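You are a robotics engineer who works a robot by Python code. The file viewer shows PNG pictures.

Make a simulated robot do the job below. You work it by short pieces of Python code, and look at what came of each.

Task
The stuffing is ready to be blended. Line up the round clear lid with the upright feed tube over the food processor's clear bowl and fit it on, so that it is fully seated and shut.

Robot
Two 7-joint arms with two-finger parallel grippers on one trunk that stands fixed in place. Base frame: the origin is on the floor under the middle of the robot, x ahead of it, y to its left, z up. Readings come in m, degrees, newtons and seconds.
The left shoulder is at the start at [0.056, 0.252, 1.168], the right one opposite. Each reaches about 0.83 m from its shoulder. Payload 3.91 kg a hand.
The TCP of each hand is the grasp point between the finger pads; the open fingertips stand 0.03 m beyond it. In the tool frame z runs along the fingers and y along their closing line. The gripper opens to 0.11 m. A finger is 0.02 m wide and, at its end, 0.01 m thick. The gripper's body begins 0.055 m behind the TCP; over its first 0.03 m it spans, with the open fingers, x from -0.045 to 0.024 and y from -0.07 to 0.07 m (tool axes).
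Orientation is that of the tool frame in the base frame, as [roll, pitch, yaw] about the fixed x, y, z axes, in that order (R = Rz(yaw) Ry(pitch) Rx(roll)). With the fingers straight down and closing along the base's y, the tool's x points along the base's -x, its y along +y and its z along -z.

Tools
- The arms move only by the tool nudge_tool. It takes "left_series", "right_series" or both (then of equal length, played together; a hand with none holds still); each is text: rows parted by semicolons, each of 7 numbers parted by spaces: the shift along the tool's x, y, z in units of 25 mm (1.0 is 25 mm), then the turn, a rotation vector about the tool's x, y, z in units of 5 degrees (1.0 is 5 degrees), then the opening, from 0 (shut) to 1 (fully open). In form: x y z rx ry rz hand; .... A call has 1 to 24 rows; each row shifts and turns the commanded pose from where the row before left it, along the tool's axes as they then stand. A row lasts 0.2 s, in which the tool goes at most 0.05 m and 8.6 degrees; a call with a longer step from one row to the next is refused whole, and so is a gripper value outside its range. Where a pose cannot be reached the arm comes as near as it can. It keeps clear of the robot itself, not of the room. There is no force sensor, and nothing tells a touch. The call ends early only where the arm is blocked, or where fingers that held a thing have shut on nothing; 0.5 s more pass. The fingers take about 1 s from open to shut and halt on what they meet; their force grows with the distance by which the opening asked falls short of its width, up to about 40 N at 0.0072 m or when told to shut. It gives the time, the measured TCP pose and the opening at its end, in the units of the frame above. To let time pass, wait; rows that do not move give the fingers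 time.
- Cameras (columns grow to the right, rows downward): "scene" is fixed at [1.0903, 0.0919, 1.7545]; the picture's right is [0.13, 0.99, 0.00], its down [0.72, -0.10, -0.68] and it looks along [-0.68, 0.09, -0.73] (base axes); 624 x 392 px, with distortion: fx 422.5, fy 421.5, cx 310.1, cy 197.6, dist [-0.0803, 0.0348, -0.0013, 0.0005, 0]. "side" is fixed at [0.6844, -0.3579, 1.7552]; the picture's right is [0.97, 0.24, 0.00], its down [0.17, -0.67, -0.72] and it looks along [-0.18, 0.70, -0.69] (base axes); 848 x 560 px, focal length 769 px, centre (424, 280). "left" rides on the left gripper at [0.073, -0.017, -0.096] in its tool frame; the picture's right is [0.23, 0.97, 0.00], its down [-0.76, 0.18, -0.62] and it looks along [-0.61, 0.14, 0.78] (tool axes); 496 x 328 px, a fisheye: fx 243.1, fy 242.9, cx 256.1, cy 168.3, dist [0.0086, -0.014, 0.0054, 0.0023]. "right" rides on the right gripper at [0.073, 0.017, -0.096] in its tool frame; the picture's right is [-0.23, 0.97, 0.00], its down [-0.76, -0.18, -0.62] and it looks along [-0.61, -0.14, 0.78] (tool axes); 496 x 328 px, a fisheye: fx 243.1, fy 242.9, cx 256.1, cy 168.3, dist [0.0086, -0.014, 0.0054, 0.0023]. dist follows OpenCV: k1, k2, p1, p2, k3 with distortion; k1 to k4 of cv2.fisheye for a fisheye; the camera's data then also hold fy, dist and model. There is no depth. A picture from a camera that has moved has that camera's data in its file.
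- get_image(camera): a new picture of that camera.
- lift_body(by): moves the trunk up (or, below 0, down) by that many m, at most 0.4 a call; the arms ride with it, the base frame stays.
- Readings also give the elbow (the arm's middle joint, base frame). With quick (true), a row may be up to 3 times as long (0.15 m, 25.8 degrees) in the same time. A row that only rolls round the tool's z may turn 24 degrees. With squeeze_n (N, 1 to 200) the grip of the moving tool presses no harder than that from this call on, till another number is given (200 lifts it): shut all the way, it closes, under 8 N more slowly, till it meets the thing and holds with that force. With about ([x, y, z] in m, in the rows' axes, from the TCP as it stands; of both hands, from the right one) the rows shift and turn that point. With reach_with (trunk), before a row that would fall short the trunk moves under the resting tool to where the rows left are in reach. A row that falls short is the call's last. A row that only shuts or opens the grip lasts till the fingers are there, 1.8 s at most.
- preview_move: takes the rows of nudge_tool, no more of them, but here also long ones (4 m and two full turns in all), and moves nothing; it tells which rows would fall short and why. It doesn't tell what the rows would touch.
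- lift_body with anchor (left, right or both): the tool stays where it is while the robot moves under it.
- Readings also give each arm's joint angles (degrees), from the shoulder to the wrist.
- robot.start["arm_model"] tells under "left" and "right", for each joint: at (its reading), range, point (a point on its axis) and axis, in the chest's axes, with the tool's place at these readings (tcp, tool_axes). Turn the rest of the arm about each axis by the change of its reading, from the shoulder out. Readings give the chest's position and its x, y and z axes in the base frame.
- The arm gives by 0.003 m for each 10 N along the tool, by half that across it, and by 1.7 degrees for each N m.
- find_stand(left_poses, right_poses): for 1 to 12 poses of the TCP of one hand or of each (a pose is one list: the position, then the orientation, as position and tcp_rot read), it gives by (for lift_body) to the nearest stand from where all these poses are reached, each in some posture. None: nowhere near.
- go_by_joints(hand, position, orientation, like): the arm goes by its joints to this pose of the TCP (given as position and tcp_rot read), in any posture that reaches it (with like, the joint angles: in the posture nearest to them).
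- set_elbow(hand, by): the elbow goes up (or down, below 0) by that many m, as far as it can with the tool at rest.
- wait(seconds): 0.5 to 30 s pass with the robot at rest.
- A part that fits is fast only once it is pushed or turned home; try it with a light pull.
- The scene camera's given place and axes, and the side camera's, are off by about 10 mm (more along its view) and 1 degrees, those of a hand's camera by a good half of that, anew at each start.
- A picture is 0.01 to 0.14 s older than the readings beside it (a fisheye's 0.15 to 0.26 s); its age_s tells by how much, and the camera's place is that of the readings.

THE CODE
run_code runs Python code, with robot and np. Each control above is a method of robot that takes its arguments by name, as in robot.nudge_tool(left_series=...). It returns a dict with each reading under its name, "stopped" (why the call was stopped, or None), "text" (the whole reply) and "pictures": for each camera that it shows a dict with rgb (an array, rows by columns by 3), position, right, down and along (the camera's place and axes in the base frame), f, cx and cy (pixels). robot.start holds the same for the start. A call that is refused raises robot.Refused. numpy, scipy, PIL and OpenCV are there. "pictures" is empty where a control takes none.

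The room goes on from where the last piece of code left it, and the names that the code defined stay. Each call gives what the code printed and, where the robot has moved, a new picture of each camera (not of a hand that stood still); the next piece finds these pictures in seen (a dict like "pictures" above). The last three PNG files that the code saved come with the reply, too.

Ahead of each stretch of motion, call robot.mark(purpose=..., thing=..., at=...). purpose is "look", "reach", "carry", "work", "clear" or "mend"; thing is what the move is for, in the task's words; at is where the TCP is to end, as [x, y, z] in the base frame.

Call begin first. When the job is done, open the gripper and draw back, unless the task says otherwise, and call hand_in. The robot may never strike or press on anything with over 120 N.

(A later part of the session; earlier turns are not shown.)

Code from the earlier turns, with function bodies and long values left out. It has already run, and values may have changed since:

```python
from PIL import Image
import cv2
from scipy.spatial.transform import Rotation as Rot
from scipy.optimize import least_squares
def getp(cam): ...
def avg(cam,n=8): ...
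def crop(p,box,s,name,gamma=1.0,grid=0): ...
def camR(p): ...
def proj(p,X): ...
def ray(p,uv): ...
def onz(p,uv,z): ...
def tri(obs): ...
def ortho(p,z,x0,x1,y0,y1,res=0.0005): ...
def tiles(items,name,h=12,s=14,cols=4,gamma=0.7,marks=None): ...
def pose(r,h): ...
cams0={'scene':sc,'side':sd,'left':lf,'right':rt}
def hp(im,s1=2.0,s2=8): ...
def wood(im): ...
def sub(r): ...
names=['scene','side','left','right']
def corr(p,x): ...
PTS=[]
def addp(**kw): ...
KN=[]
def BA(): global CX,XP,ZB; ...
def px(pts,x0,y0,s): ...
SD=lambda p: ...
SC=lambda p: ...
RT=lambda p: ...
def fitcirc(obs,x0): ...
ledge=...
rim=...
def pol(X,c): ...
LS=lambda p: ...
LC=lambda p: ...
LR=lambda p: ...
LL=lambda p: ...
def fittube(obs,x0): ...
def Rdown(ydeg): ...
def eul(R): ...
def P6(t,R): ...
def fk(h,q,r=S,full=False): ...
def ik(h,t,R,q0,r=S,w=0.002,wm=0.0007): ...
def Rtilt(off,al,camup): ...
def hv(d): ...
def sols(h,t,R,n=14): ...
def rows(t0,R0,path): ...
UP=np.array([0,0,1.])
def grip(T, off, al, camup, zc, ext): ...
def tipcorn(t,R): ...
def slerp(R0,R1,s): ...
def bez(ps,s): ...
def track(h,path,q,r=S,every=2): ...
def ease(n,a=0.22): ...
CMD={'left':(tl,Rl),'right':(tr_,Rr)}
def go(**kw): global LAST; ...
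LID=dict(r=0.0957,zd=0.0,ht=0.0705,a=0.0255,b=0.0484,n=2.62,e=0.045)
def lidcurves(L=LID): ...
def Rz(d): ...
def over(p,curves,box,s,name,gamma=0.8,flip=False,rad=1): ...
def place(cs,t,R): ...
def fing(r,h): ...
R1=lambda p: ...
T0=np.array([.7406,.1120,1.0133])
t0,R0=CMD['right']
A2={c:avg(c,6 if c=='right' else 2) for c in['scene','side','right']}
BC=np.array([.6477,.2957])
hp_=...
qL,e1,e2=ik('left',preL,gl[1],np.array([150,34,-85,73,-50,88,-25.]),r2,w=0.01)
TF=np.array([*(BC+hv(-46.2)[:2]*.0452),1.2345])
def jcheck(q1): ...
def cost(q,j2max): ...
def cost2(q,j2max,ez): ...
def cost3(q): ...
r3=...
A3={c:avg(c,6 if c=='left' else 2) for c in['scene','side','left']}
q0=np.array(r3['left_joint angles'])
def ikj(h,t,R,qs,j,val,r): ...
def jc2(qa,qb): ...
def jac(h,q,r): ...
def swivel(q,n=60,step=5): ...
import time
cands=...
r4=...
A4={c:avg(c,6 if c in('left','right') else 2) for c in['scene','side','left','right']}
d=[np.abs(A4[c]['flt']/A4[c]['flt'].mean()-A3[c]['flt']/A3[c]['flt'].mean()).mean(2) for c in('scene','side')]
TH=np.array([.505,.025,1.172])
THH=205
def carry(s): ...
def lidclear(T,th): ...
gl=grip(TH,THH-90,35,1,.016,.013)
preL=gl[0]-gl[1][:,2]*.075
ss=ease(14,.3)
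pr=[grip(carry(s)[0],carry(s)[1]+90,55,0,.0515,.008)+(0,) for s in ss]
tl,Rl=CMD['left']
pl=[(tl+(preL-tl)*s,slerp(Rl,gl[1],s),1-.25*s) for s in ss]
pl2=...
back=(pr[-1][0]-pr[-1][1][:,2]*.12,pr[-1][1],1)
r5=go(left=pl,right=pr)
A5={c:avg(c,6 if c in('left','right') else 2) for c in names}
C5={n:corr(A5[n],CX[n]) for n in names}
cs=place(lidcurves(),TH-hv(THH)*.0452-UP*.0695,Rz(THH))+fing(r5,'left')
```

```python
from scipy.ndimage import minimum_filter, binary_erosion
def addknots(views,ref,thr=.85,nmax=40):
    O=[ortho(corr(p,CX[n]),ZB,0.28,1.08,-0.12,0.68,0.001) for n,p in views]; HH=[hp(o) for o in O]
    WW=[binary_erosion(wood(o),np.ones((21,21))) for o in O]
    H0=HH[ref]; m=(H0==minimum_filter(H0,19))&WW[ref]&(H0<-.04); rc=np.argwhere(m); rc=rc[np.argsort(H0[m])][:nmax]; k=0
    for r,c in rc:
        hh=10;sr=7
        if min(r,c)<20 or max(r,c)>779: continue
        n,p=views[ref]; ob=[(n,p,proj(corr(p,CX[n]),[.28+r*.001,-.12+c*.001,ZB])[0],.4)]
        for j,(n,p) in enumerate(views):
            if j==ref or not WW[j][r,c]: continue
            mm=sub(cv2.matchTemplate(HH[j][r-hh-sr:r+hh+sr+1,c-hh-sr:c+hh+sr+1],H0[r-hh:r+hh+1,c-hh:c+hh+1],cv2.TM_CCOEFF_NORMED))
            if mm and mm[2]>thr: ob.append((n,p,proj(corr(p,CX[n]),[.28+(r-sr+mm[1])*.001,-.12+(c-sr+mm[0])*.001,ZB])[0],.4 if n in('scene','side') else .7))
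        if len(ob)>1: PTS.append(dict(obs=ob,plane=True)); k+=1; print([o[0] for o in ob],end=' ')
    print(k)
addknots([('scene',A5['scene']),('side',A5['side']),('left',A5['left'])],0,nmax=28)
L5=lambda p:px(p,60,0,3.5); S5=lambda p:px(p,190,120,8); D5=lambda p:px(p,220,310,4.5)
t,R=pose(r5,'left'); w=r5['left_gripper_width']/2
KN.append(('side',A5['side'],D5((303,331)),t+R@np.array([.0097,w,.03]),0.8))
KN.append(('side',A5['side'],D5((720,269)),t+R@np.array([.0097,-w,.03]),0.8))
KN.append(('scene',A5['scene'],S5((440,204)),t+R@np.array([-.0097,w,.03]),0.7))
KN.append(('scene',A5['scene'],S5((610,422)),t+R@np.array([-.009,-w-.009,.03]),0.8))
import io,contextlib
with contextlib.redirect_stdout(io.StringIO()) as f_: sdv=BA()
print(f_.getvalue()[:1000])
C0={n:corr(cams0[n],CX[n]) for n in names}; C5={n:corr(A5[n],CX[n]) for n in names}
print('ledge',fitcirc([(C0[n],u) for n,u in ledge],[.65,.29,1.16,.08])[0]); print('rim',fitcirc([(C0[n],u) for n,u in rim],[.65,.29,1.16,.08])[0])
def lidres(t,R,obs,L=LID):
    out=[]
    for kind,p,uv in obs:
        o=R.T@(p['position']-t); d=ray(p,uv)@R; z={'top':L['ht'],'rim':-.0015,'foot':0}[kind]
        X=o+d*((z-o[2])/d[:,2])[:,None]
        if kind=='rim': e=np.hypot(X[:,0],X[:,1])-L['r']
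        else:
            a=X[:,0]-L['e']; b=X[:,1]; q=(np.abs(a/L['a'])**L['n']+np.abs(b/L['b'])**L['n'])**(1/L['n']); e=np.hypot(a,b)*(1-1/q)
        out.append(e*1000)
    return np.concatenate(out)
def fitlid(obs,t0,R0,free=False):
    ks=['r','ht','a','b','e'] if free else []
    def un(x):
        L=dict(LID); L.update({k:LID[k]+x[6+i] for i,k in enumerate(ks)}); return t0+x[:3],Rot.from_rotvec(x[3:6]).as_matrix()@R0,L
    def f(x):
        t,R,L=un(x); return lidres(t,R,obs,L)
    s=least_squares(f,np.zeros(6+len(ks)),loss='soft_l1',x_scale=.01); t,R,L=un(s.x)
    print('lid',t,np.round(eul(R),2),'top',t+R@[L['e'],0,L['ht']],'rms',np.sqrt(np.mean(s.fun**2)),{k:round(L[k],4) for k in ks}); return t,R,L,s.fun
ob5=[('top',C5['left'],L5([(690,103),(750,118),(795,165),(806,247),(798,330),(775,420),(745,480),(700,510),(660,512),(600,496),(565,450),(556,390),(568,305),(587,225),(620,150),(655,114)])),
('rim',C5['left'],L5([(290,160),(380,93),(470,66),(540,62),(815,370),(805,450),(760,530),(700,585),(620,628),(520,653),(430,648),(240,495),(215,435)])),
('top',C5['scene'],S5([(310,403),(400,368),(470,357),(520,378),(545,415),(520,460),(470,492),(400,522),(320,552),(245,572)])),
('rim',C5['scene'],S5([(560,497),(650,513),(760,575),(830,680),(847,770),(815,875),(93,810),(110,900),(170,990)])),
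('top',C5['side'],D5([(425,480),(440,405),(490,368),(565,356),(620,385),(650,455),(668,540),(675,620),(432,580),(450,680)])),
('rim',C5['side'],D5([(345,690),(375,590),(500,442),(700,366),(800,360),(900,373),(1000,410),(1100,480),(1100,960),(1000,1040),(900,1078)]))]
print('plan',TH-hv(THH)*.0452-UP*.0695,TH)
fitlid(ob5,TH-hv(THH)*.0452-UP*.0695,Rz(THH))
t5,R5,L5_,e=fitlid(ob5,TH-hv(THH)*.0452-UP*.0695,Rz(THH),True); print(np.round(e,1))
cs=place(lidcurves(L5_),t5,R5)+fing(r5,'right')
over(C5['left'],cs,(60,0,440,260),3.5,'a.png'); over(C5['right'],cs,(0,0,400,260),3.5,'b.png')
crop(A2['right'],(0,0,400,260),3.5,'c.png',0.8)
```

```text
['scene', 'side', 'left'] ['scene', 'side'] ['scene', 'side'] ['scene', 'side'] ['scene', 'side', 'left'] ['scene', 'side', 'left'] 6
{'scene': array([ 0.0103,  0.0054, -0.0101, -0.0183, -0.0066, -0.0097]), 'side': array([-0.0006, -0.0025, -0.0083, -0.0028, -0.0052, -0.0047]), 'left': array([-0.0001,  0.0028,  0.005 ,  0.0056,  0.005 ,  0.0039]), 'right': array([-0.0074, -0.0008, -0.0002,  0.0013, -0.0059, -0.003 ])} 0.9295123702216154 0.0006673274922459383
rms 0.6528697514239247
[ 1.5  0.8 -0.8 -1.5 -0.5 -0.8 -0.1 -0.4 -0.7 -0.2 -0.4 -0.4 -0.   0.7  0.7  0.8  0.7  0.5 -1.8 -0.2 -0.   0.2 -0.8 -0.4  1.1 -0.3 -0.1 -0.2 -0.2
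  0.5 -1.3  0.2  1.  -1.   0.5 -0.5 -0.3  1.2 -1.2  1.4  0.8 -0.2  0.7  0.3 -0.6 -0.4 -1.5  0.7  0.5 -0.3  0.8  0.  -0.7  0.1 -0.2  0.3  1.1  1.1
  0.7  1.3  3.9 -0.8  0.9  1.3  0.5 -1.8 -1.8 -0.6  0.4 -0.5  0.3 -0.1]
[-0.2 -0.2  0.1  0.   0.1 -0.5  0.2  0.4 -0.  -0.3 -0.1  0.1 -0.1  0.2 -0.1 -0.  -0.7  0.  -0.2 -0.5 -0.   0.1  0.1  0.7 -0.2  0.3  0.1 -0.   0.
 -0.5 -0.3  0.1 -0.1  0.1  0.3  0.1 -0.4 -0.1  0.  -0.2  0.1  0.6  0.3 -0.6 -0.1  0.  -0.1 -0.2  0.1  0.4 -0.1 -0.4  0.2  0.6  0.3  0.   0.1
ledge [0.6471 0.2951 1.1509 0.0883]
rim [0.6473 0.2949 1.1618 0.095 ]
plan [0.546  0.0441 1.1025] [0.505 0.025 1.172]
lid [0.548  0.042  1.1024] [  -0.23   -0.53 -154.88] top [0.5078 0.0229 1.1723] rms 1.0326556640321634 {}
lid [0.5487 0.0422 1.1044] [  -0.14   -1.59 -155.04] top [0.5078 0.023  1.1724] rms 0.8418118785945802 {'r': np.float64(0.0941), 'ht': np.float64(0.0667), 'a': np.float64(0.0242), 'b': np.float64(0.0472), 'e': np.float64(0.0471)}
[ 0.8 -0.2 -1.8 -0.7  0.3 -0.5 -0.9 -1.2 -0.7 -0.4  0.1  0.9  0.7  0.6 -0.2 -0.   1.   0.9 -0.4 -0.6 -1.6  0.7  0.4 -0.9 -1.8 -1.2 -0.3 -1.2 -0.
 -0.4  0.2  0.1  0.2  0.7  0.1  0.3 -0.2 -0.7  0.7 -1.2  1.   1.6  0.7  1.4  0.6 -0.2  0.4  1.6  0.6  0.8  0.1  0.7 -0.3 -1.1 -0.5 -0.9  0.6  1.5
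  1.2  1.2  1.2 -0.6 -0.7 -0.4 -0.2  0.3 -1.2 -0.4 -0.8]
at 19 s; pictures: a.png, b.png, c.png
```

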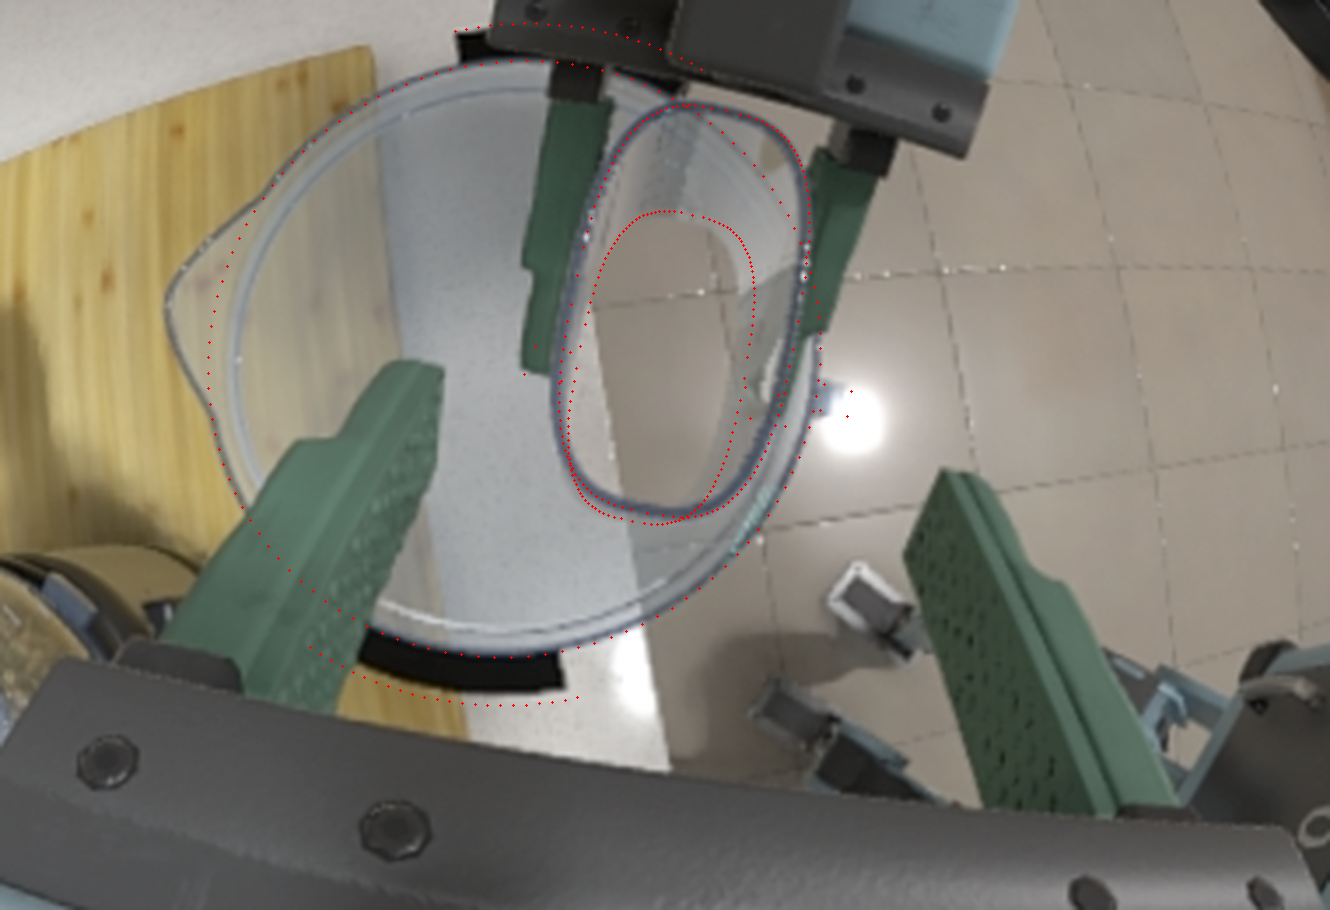

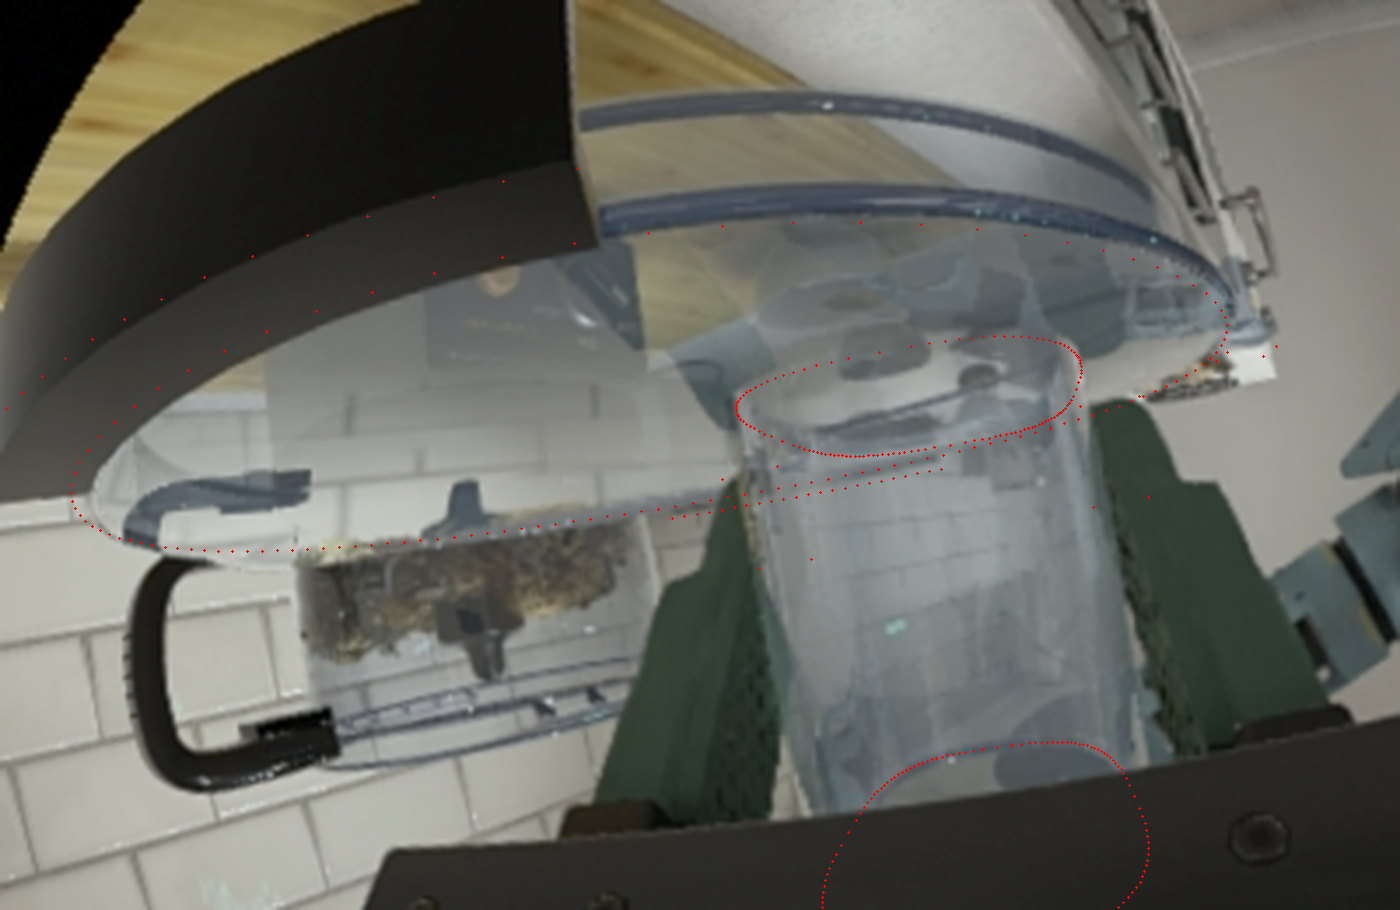

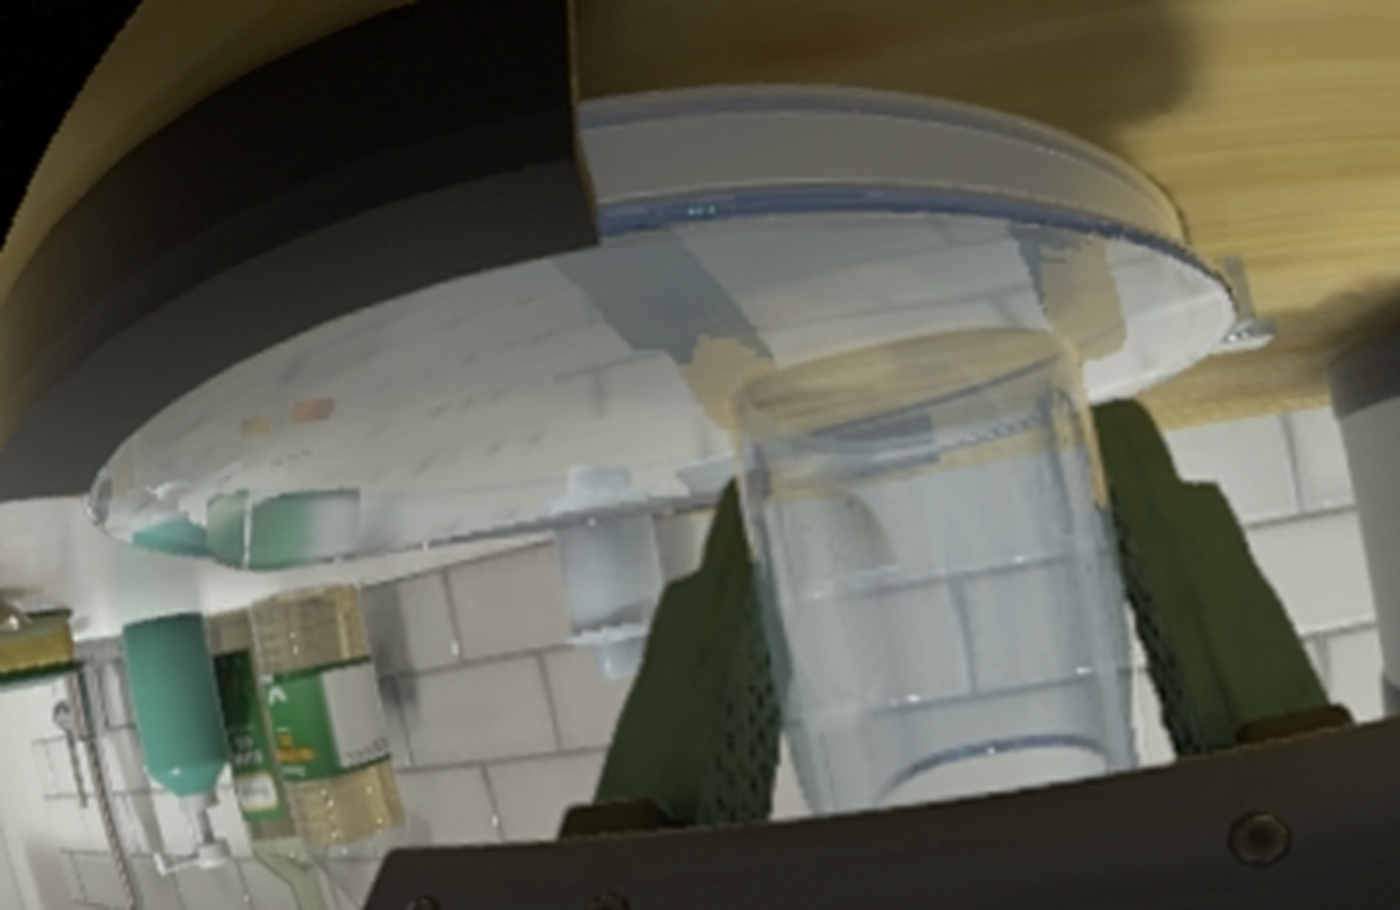

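```python
T5=np.array([.5073,.0232,1.1725])
gl=grip(T5,115,35,1,.0175,.013)
tr5,Rr5=pose(r5,'right'); cl=[Rr5.T@(c-tr5) for c in tipcorn(*gl)]; print('left tip corners in right tool',cl)
assert max(c[0] for c in cl)<-0.015
t0,R0=CMD['left']
pl=[(t0+(gl[0]-t0)*s,gl[1],.75-.1*s) for s in ease(6,.4)]+[gl+(0,)]
robot.mark(purpose='reach',thing='feed tube of the clear lid (handover to the left hand)',at=list(map(float,gl[0])))
r6=go(left=pl)
```

```text
left tip corners in right tool [array([-0.0131, -0.0004,  0.0108]), array([-0.013 , -0.0003, -0.0092])]
Traceback (most recent call last):
  File "code33", line 5, in <module>
    assert max(c[0] for c in cl)<-0.015
           ^^^^^^^^^^^^^^^^^^^^^^^^^^^^
AssertionError
at 19 s; pictures: none, as the robot has not moved
```

```python
gl=grip(T5,115,35,1,.0135,.013)
cl=[Rr5.T@(c-tr5) for c in tipcorn(*gl)]; print('left tip corners in right tool',cl)
assert max(c[0] for c in cl)<-0.015
t0,R0=CMD['left']
pl=[(t0+(gl[0]-t0)*s,gl[1],.75-.1*s) for s in ease(6,.4)]+[gl+(0,)]
robot.mark(purpose='reach',thing='feed tube of the clear lid (handover to the left hand)',at=list(map(float,gl[0])))
r6=go(left=pl)
```

```text
left tip corners in right tool [array([-0.0164, -0.0003,  0.0085]), array([-0.0162, -0.0003, -0.0115])]
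time: 21.2
left_position: [0.5022, 0.0319, 1.173]
left_tcp_rot: [179.6, -35.1, -64.9]
left_gripper_width: 0.0518
left_joint angles: [136.8, 32.8, -92.0, 101.9, -71.4, 61.3, 5.4]
left_elbow: [0.3264, 0.4066, 1.2859]
right_position: [0.514, 0.0083, 1.1333]
right_tcp_rot: [179.5, 54.8, -65.7]
right_gripper_width: 0.0513
right_joint angles: [106.0, 20.0, -63.5, 75.8, 123.9, -82.2, -57.0]
right_elbow: [0.3785, -0.3413, 1.1373]
left joints allow a turn about the tool's z of: [180.0, -190.0]
trunk travel left (down, up): [-0.429, 0.086]
chest position: [0.0382, 0.0007, 1.1759]
chest axes: [[0.9163, 0.0, -0.4006], [0.0, 1.0, 0.0], [0.4006, 0.0, 0.9163]]
left err mm [-0.9791 -0.1372  0.0744] deg [-0.2292  0.2543 -0.1297]
right err mm [ 1.3839 -0.3671  0.1813] deg [-0.3017  0.1779 -0.2909]
at 21 s; pictures: scene, left, side
```

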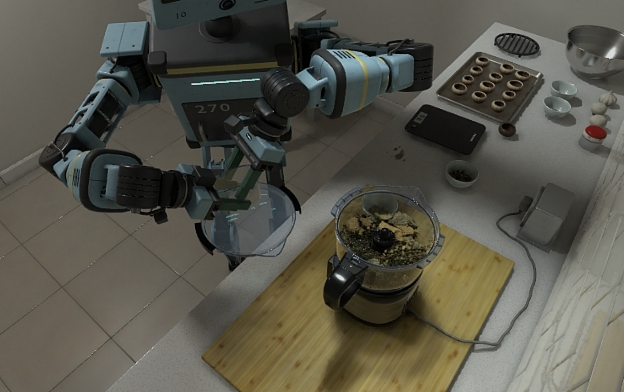

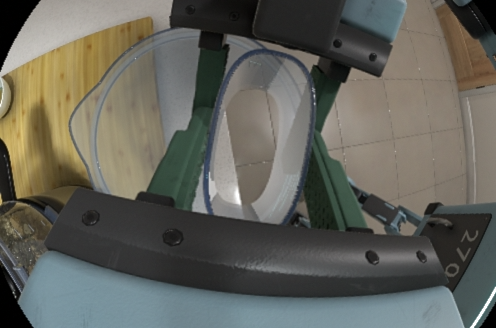

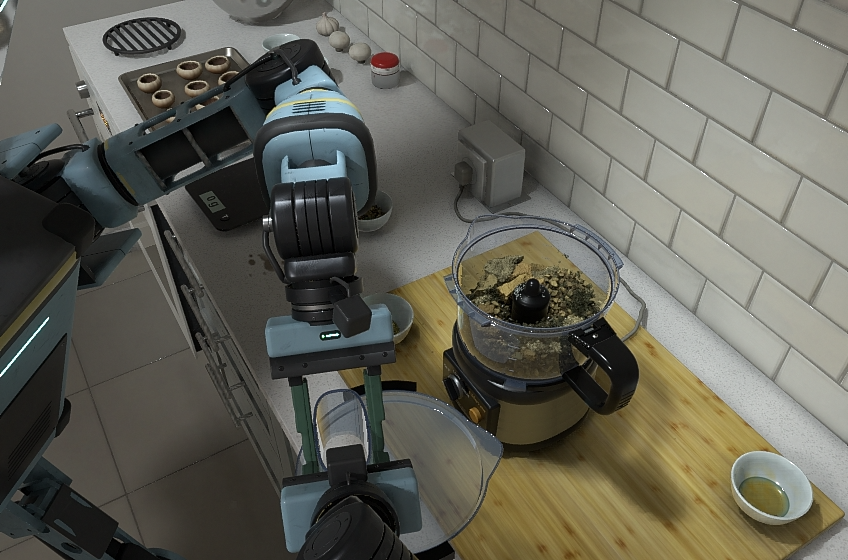

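```python
A6={c:avg(c,6 if c in('left','right') else 2) for c in names}
t0,R0=CMD['right']; end=t0-R0[:,2]*.12+np.array([-.04,-.05,-.01])
pr=[(t0,R0,.72)]+[(bez([t0,t0-R0[:,2]*.13,end],s),R0,min(1,.72+.8*s)) for s in ease(8,.4)]
robot.mark(purpose='clear',thing='feed tube of the clear lid',at=list(map(float,end)))
r7=go(right=pr)
A7={c:avg(c,6 if c in('left','right') else 2) for c in names}; C7={n:corr(A7[n],CX[n]) for n in names}
cs=place(lidcurves(),T5-hv(205)*.0452-UP*.0695,Rz(205))
over(C7['left'],cs,(50,10,370,240),4,'a.png'); over(C7['scene'],cs,(185,150,315,270),8,'b.png'); over(C7['side'],cs,(280,365,515,560),5,'c.png')
```

```text
time: 23.6
left_position: [0.5025, 0.0318, 1.1725]
left_tcp_rot: [179.5, -35.1, -64.8]
left_gripper_width: 0.0518
left_joint angles: [136.8, 32.8, -92.0, 101.8, -71.4, 61.4, 5.3]
left_elbow: [0.3284, 0.4058, 1.2822]
right_position: [0.5135, -0.1302, 1.1929]
right_tcp_rot: [179.8, 55.2, -64.9]
right_gripper_width: 0.1084
right_joint angles: [109.9, 34.2, -58.5, 76.0, 132.4, -95.8, -60.3]
right_elbow: [0.3455, -0.4169, 1.1626]
right joints allow a turn about the tool's z of: [250.0, -120.0]
trunk travel left (down, up): [-0.429, 0.086]
chest position: [0.0384, 0.0007, 1.1754]
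chest axes: [[0.9159, 0.0, -0.4014], [0.0, 1.0, 0.0], [0.4014, 0.0, 0.9159]]
left err mm [-0.6791 -0.2372 -0.4256] deg [-0.2642  0.3283 -0.0871]
right err mm [-0.6588  0.2214  0.9521] deg [0.1327 0.1883 0.264 ]
at 24 s; pictures: scene, right, side, a.png, b.png, c.png
```

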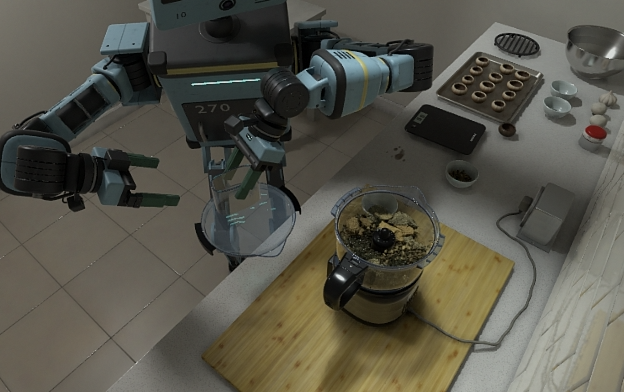

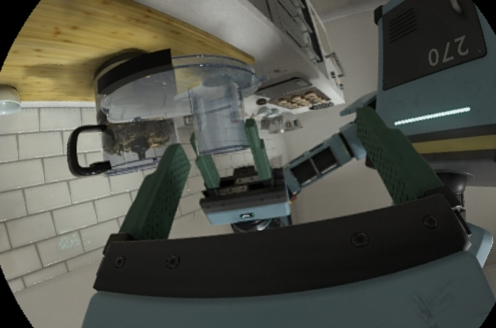

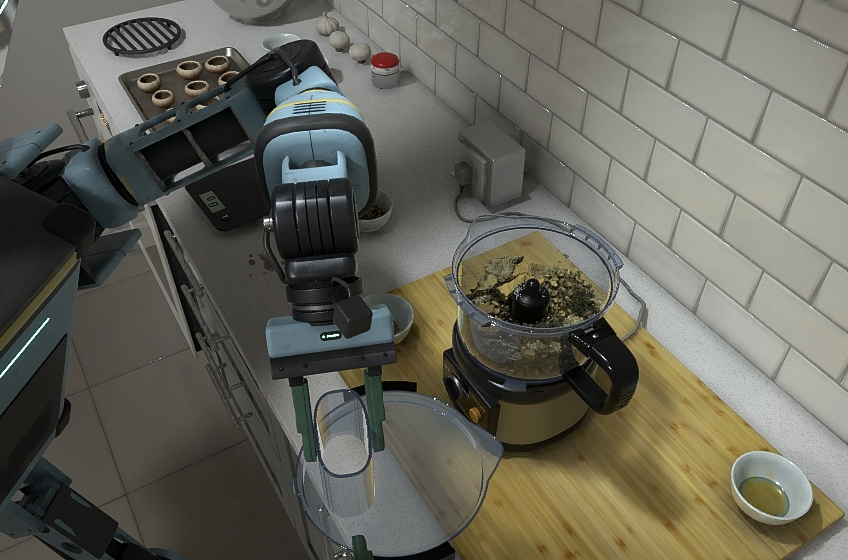

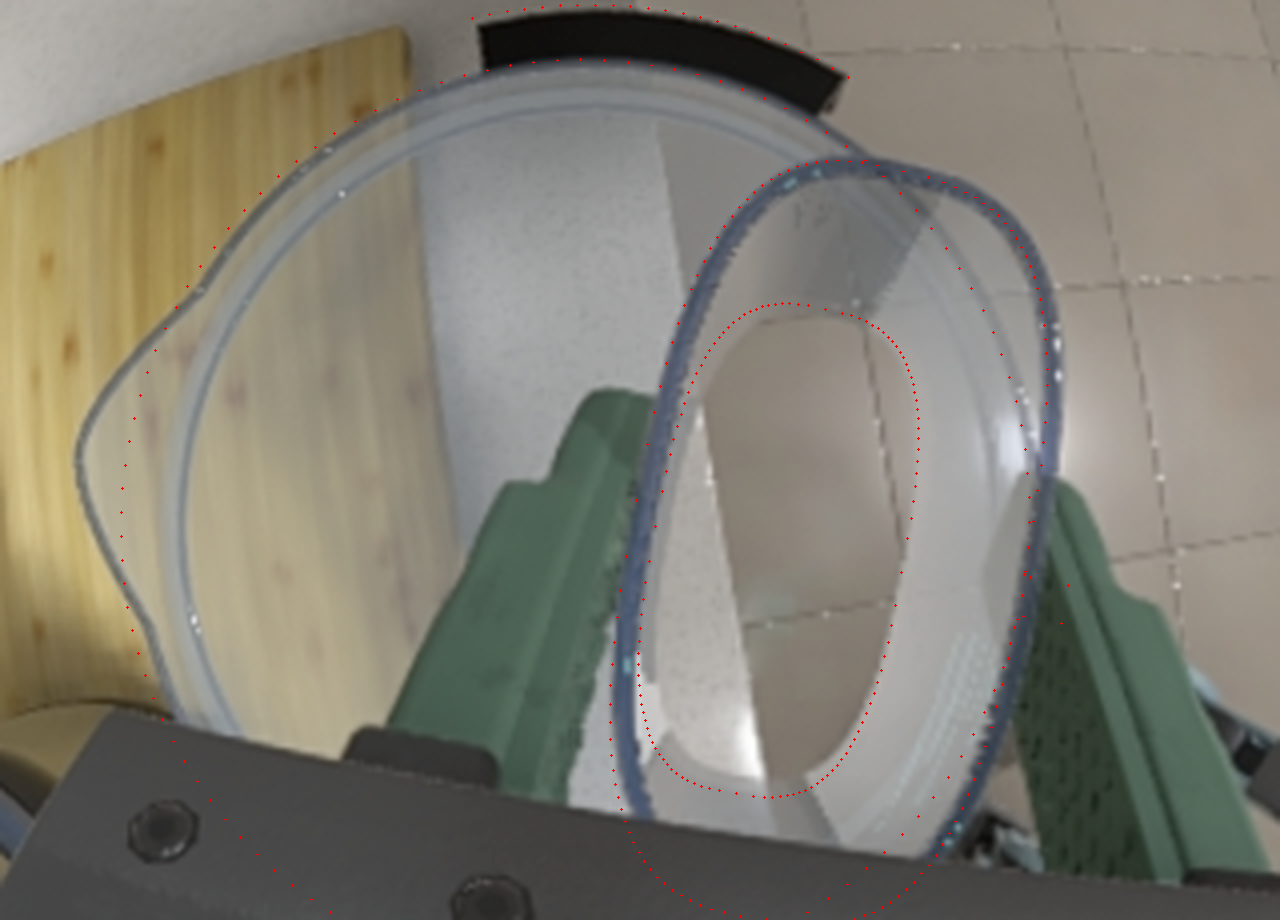

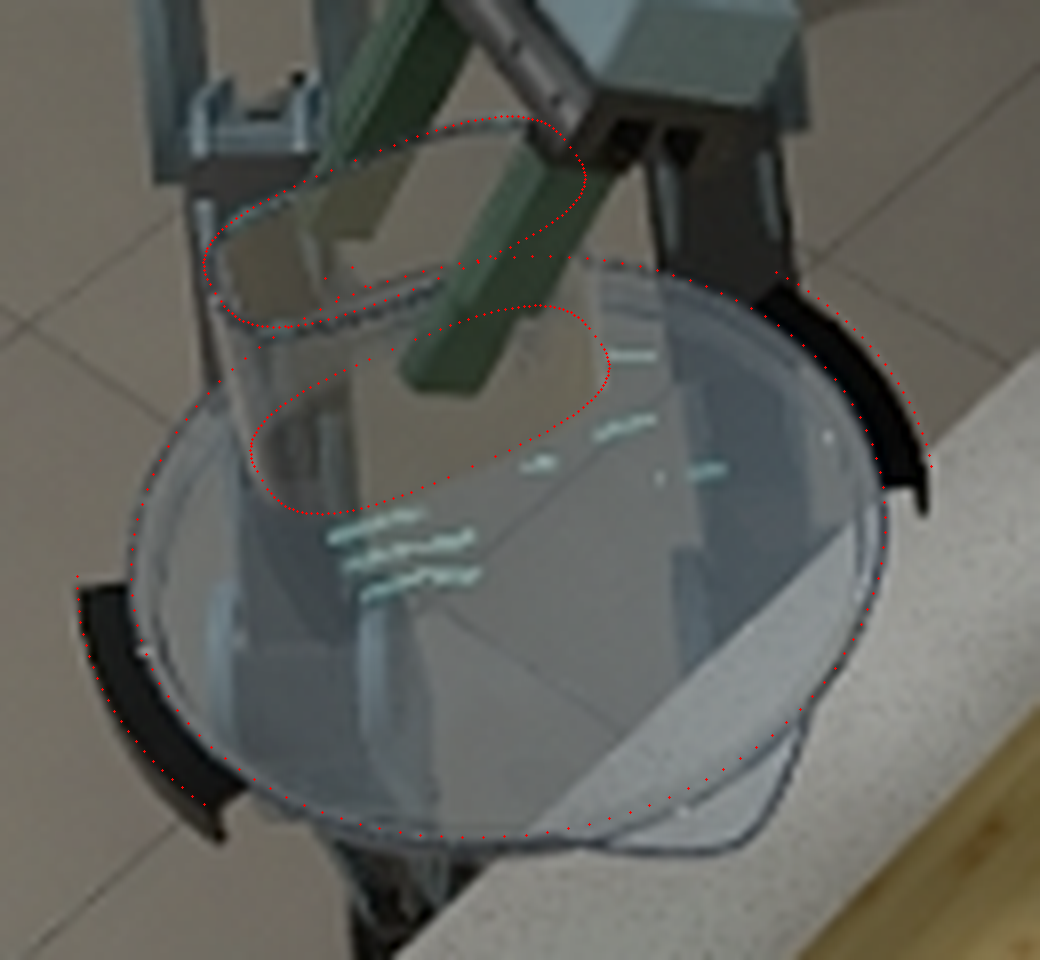

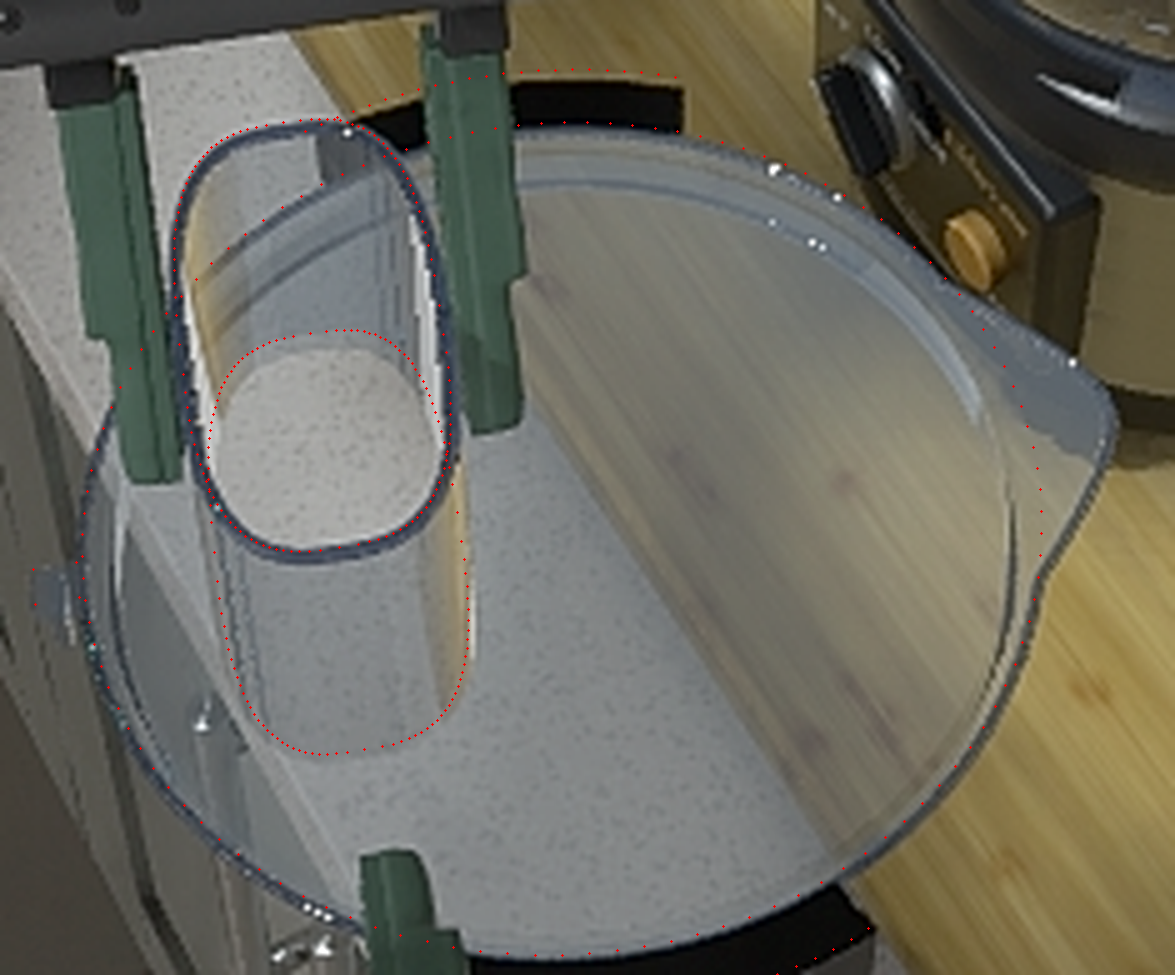

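```python
c7=np.array([.5485,.0420,1.1022]); R7=Rz(205)
tl7,Rl7=pose(r7,'left')
GT=R7.T@(tl7-c7); GR=R7.T@Rl7
def hand(c,R): return c+R@GT,R@GR
BC=np.array([.6473,.2950]); YAW=313.8
hov=np.array([*BC,1.189])
def cpath(s): return bez([c7,c7+[-.005,-.01,.16],[.575,.12,1.235],hov+[-.01,-.03,.045],hov],s),205+(YAW-205)*s
ss=ease(19,.22)
for s in ss:
    c,th=cpath(s); print(c,round(th),'gap',round(np.linalg.norm(c[:2]-BC)-.114-.106,3),'over',round(c[2]-.0145-1.163,3))
pl=[hand(cpath(s)[0],Rz(cpath(s)[1]))+(0,) for s in ss]
ok=all(np.linalg.norm(cpath(s)[0][:2]-BC)>.24 or cpath(s)[0][2]>1.188 for s in ss)
pv=robot.preview_move(left_series=rows(*CMD['left'],pl))['text']; print(ok,pv)
if ok and 'every row' in pv:
    robot.mark(purpose='carry',thing="clear lid onto the food processor's bowl",at=list(map(float,hand(np.array([*BC,1.165]),Rz(YAW))[0])))
    r8=go(left=pl)
```

```text
[0.5483 0.0416 1.1098] 206 gap 0.052 over -0.068
[0.548  0.0414 1.1293] 210 gap 0.052 over -0.048
[0.5486 0.0435 1.1543] 216 gap 0.05 over -0.023
[0.5506 0.0495 1.1781] 222 gap 0.044 over 0.001
[0.5542 0.0595 1.197 ] 229 gap 0.033 over 0.019
[0.5593 0.073  1.2107] 236 gap 0.019 over 0.033
[0.5656 0.0896 1.2203] 243 gap 0.001 over 0.043
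[0.573  0.1086 1.2264] 249 gap -0.019 over 0.049
[0.5814 0.1297 1.2297] 256 gap -0.042 over 0.052
[0.5903 0.1522 1.2306] 263 gap -0.066 over 0.053
[0.5997 0.1756 1.2296] 270 gap -0.091 over 0.052
[0.6092 0.199  1.227 ] 277 gap -0.117 over 0.05
[0.6184 0.2219 1.2231] 283 gap -0.141 over 0.046
[0.6271 0.2433 1.2178] 290 gap -0.165 over 0.04
[0.6349 0.2626 1.2113] 297 gap -0.185 over 0.034
[0.6411 0.2782 1.2038] 304 gap -0.202 over 0.026
[0.645  0.2885 1.1964] 309 gap -0.213 over 0.019
[0.6468 0.2936 1.191 ] 313 gap -0.219 over 0.013
[0.6473 0.295  1.189 ] 314 gap -0.22 over 0.012
True every row is in reach
time: 27.7
left_position: [0.6726, 0.2548, 1.2585]
left_tcp_rot: [179.3, -35.1, 44.3]
left_gripper_width: 0.0518
left_joint angles: [149.1, 17.2, -114.7, 55.0, -89.4, 90.1, 74.4]
left_elbow: [0.3248, 0.3273, 1.345]
right_position: [0.5139, -0.1297, 1.1926]
right_tcp_rot: [179.7, 55.2, -64.9]
right_gripper_width: 0.1084
right_joint angles: [109.8, 34.1, -58.5, 75.8, 132.3, -95.9, -60.3]
right_elbow: [0.3459, -0.4167, 1.1642]
left joints allow a turn about the tool's z of: [240.0, -90.0]
trunk travel left (down, up): [-0.429, 0.086]
chest position: [0.0384, 0.0007, 1.1756]
chest axes: [[0.9161, 0.0, -0.4011], [0.0, 1.0, 0.0], [0.4011, 0.0, 0.9161]]
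left err mm [ 0.82    0.0588 -0.8   ] deg [-0.1174 -0.114   0.185 ]
right err mm [-0.2588  0.7214  0.6521] deg [0.1085 0.2402 0.346 ]
at 28 s; pictures: scene, left, side
```

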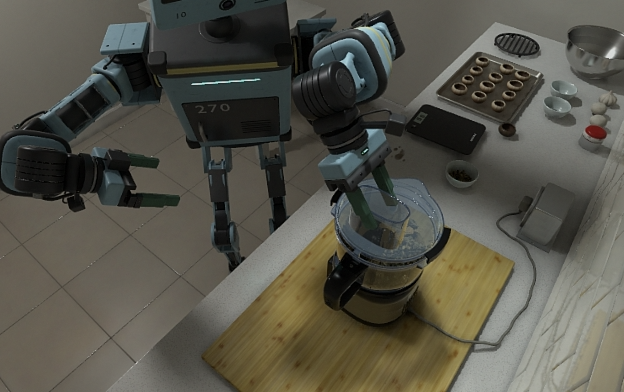

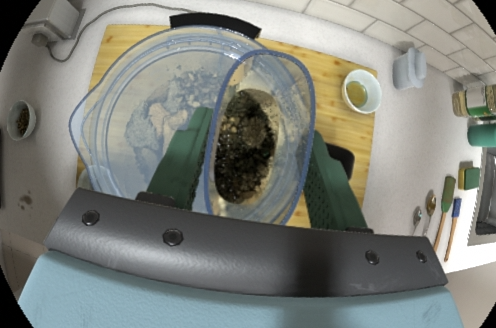

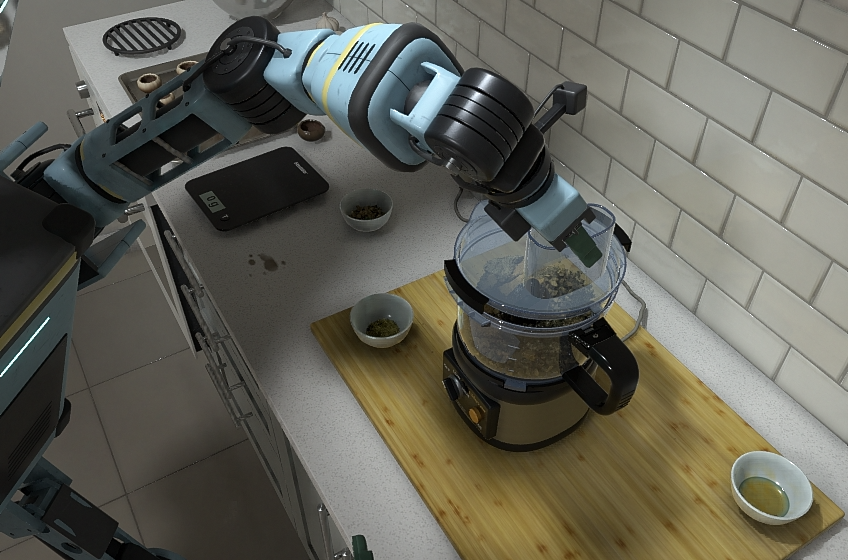

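```python
A8={c:avg(c,8 if c in('left','right') else 3) for c in names}; C8={n:corr(A8[n],CX[n]) for n in names}
crop(A8['side'],(435,185,645,355),7,'a.png',0.75)
crop(A8['scene'],(320,165,460,285),10,'b.png',0.7)
crop(A8['right'],(50,95,200,200),9,None,0.75).rotate(180).save('c.png')
```

```text
at 28 s; pictures: a.png, b.png, c.png
```

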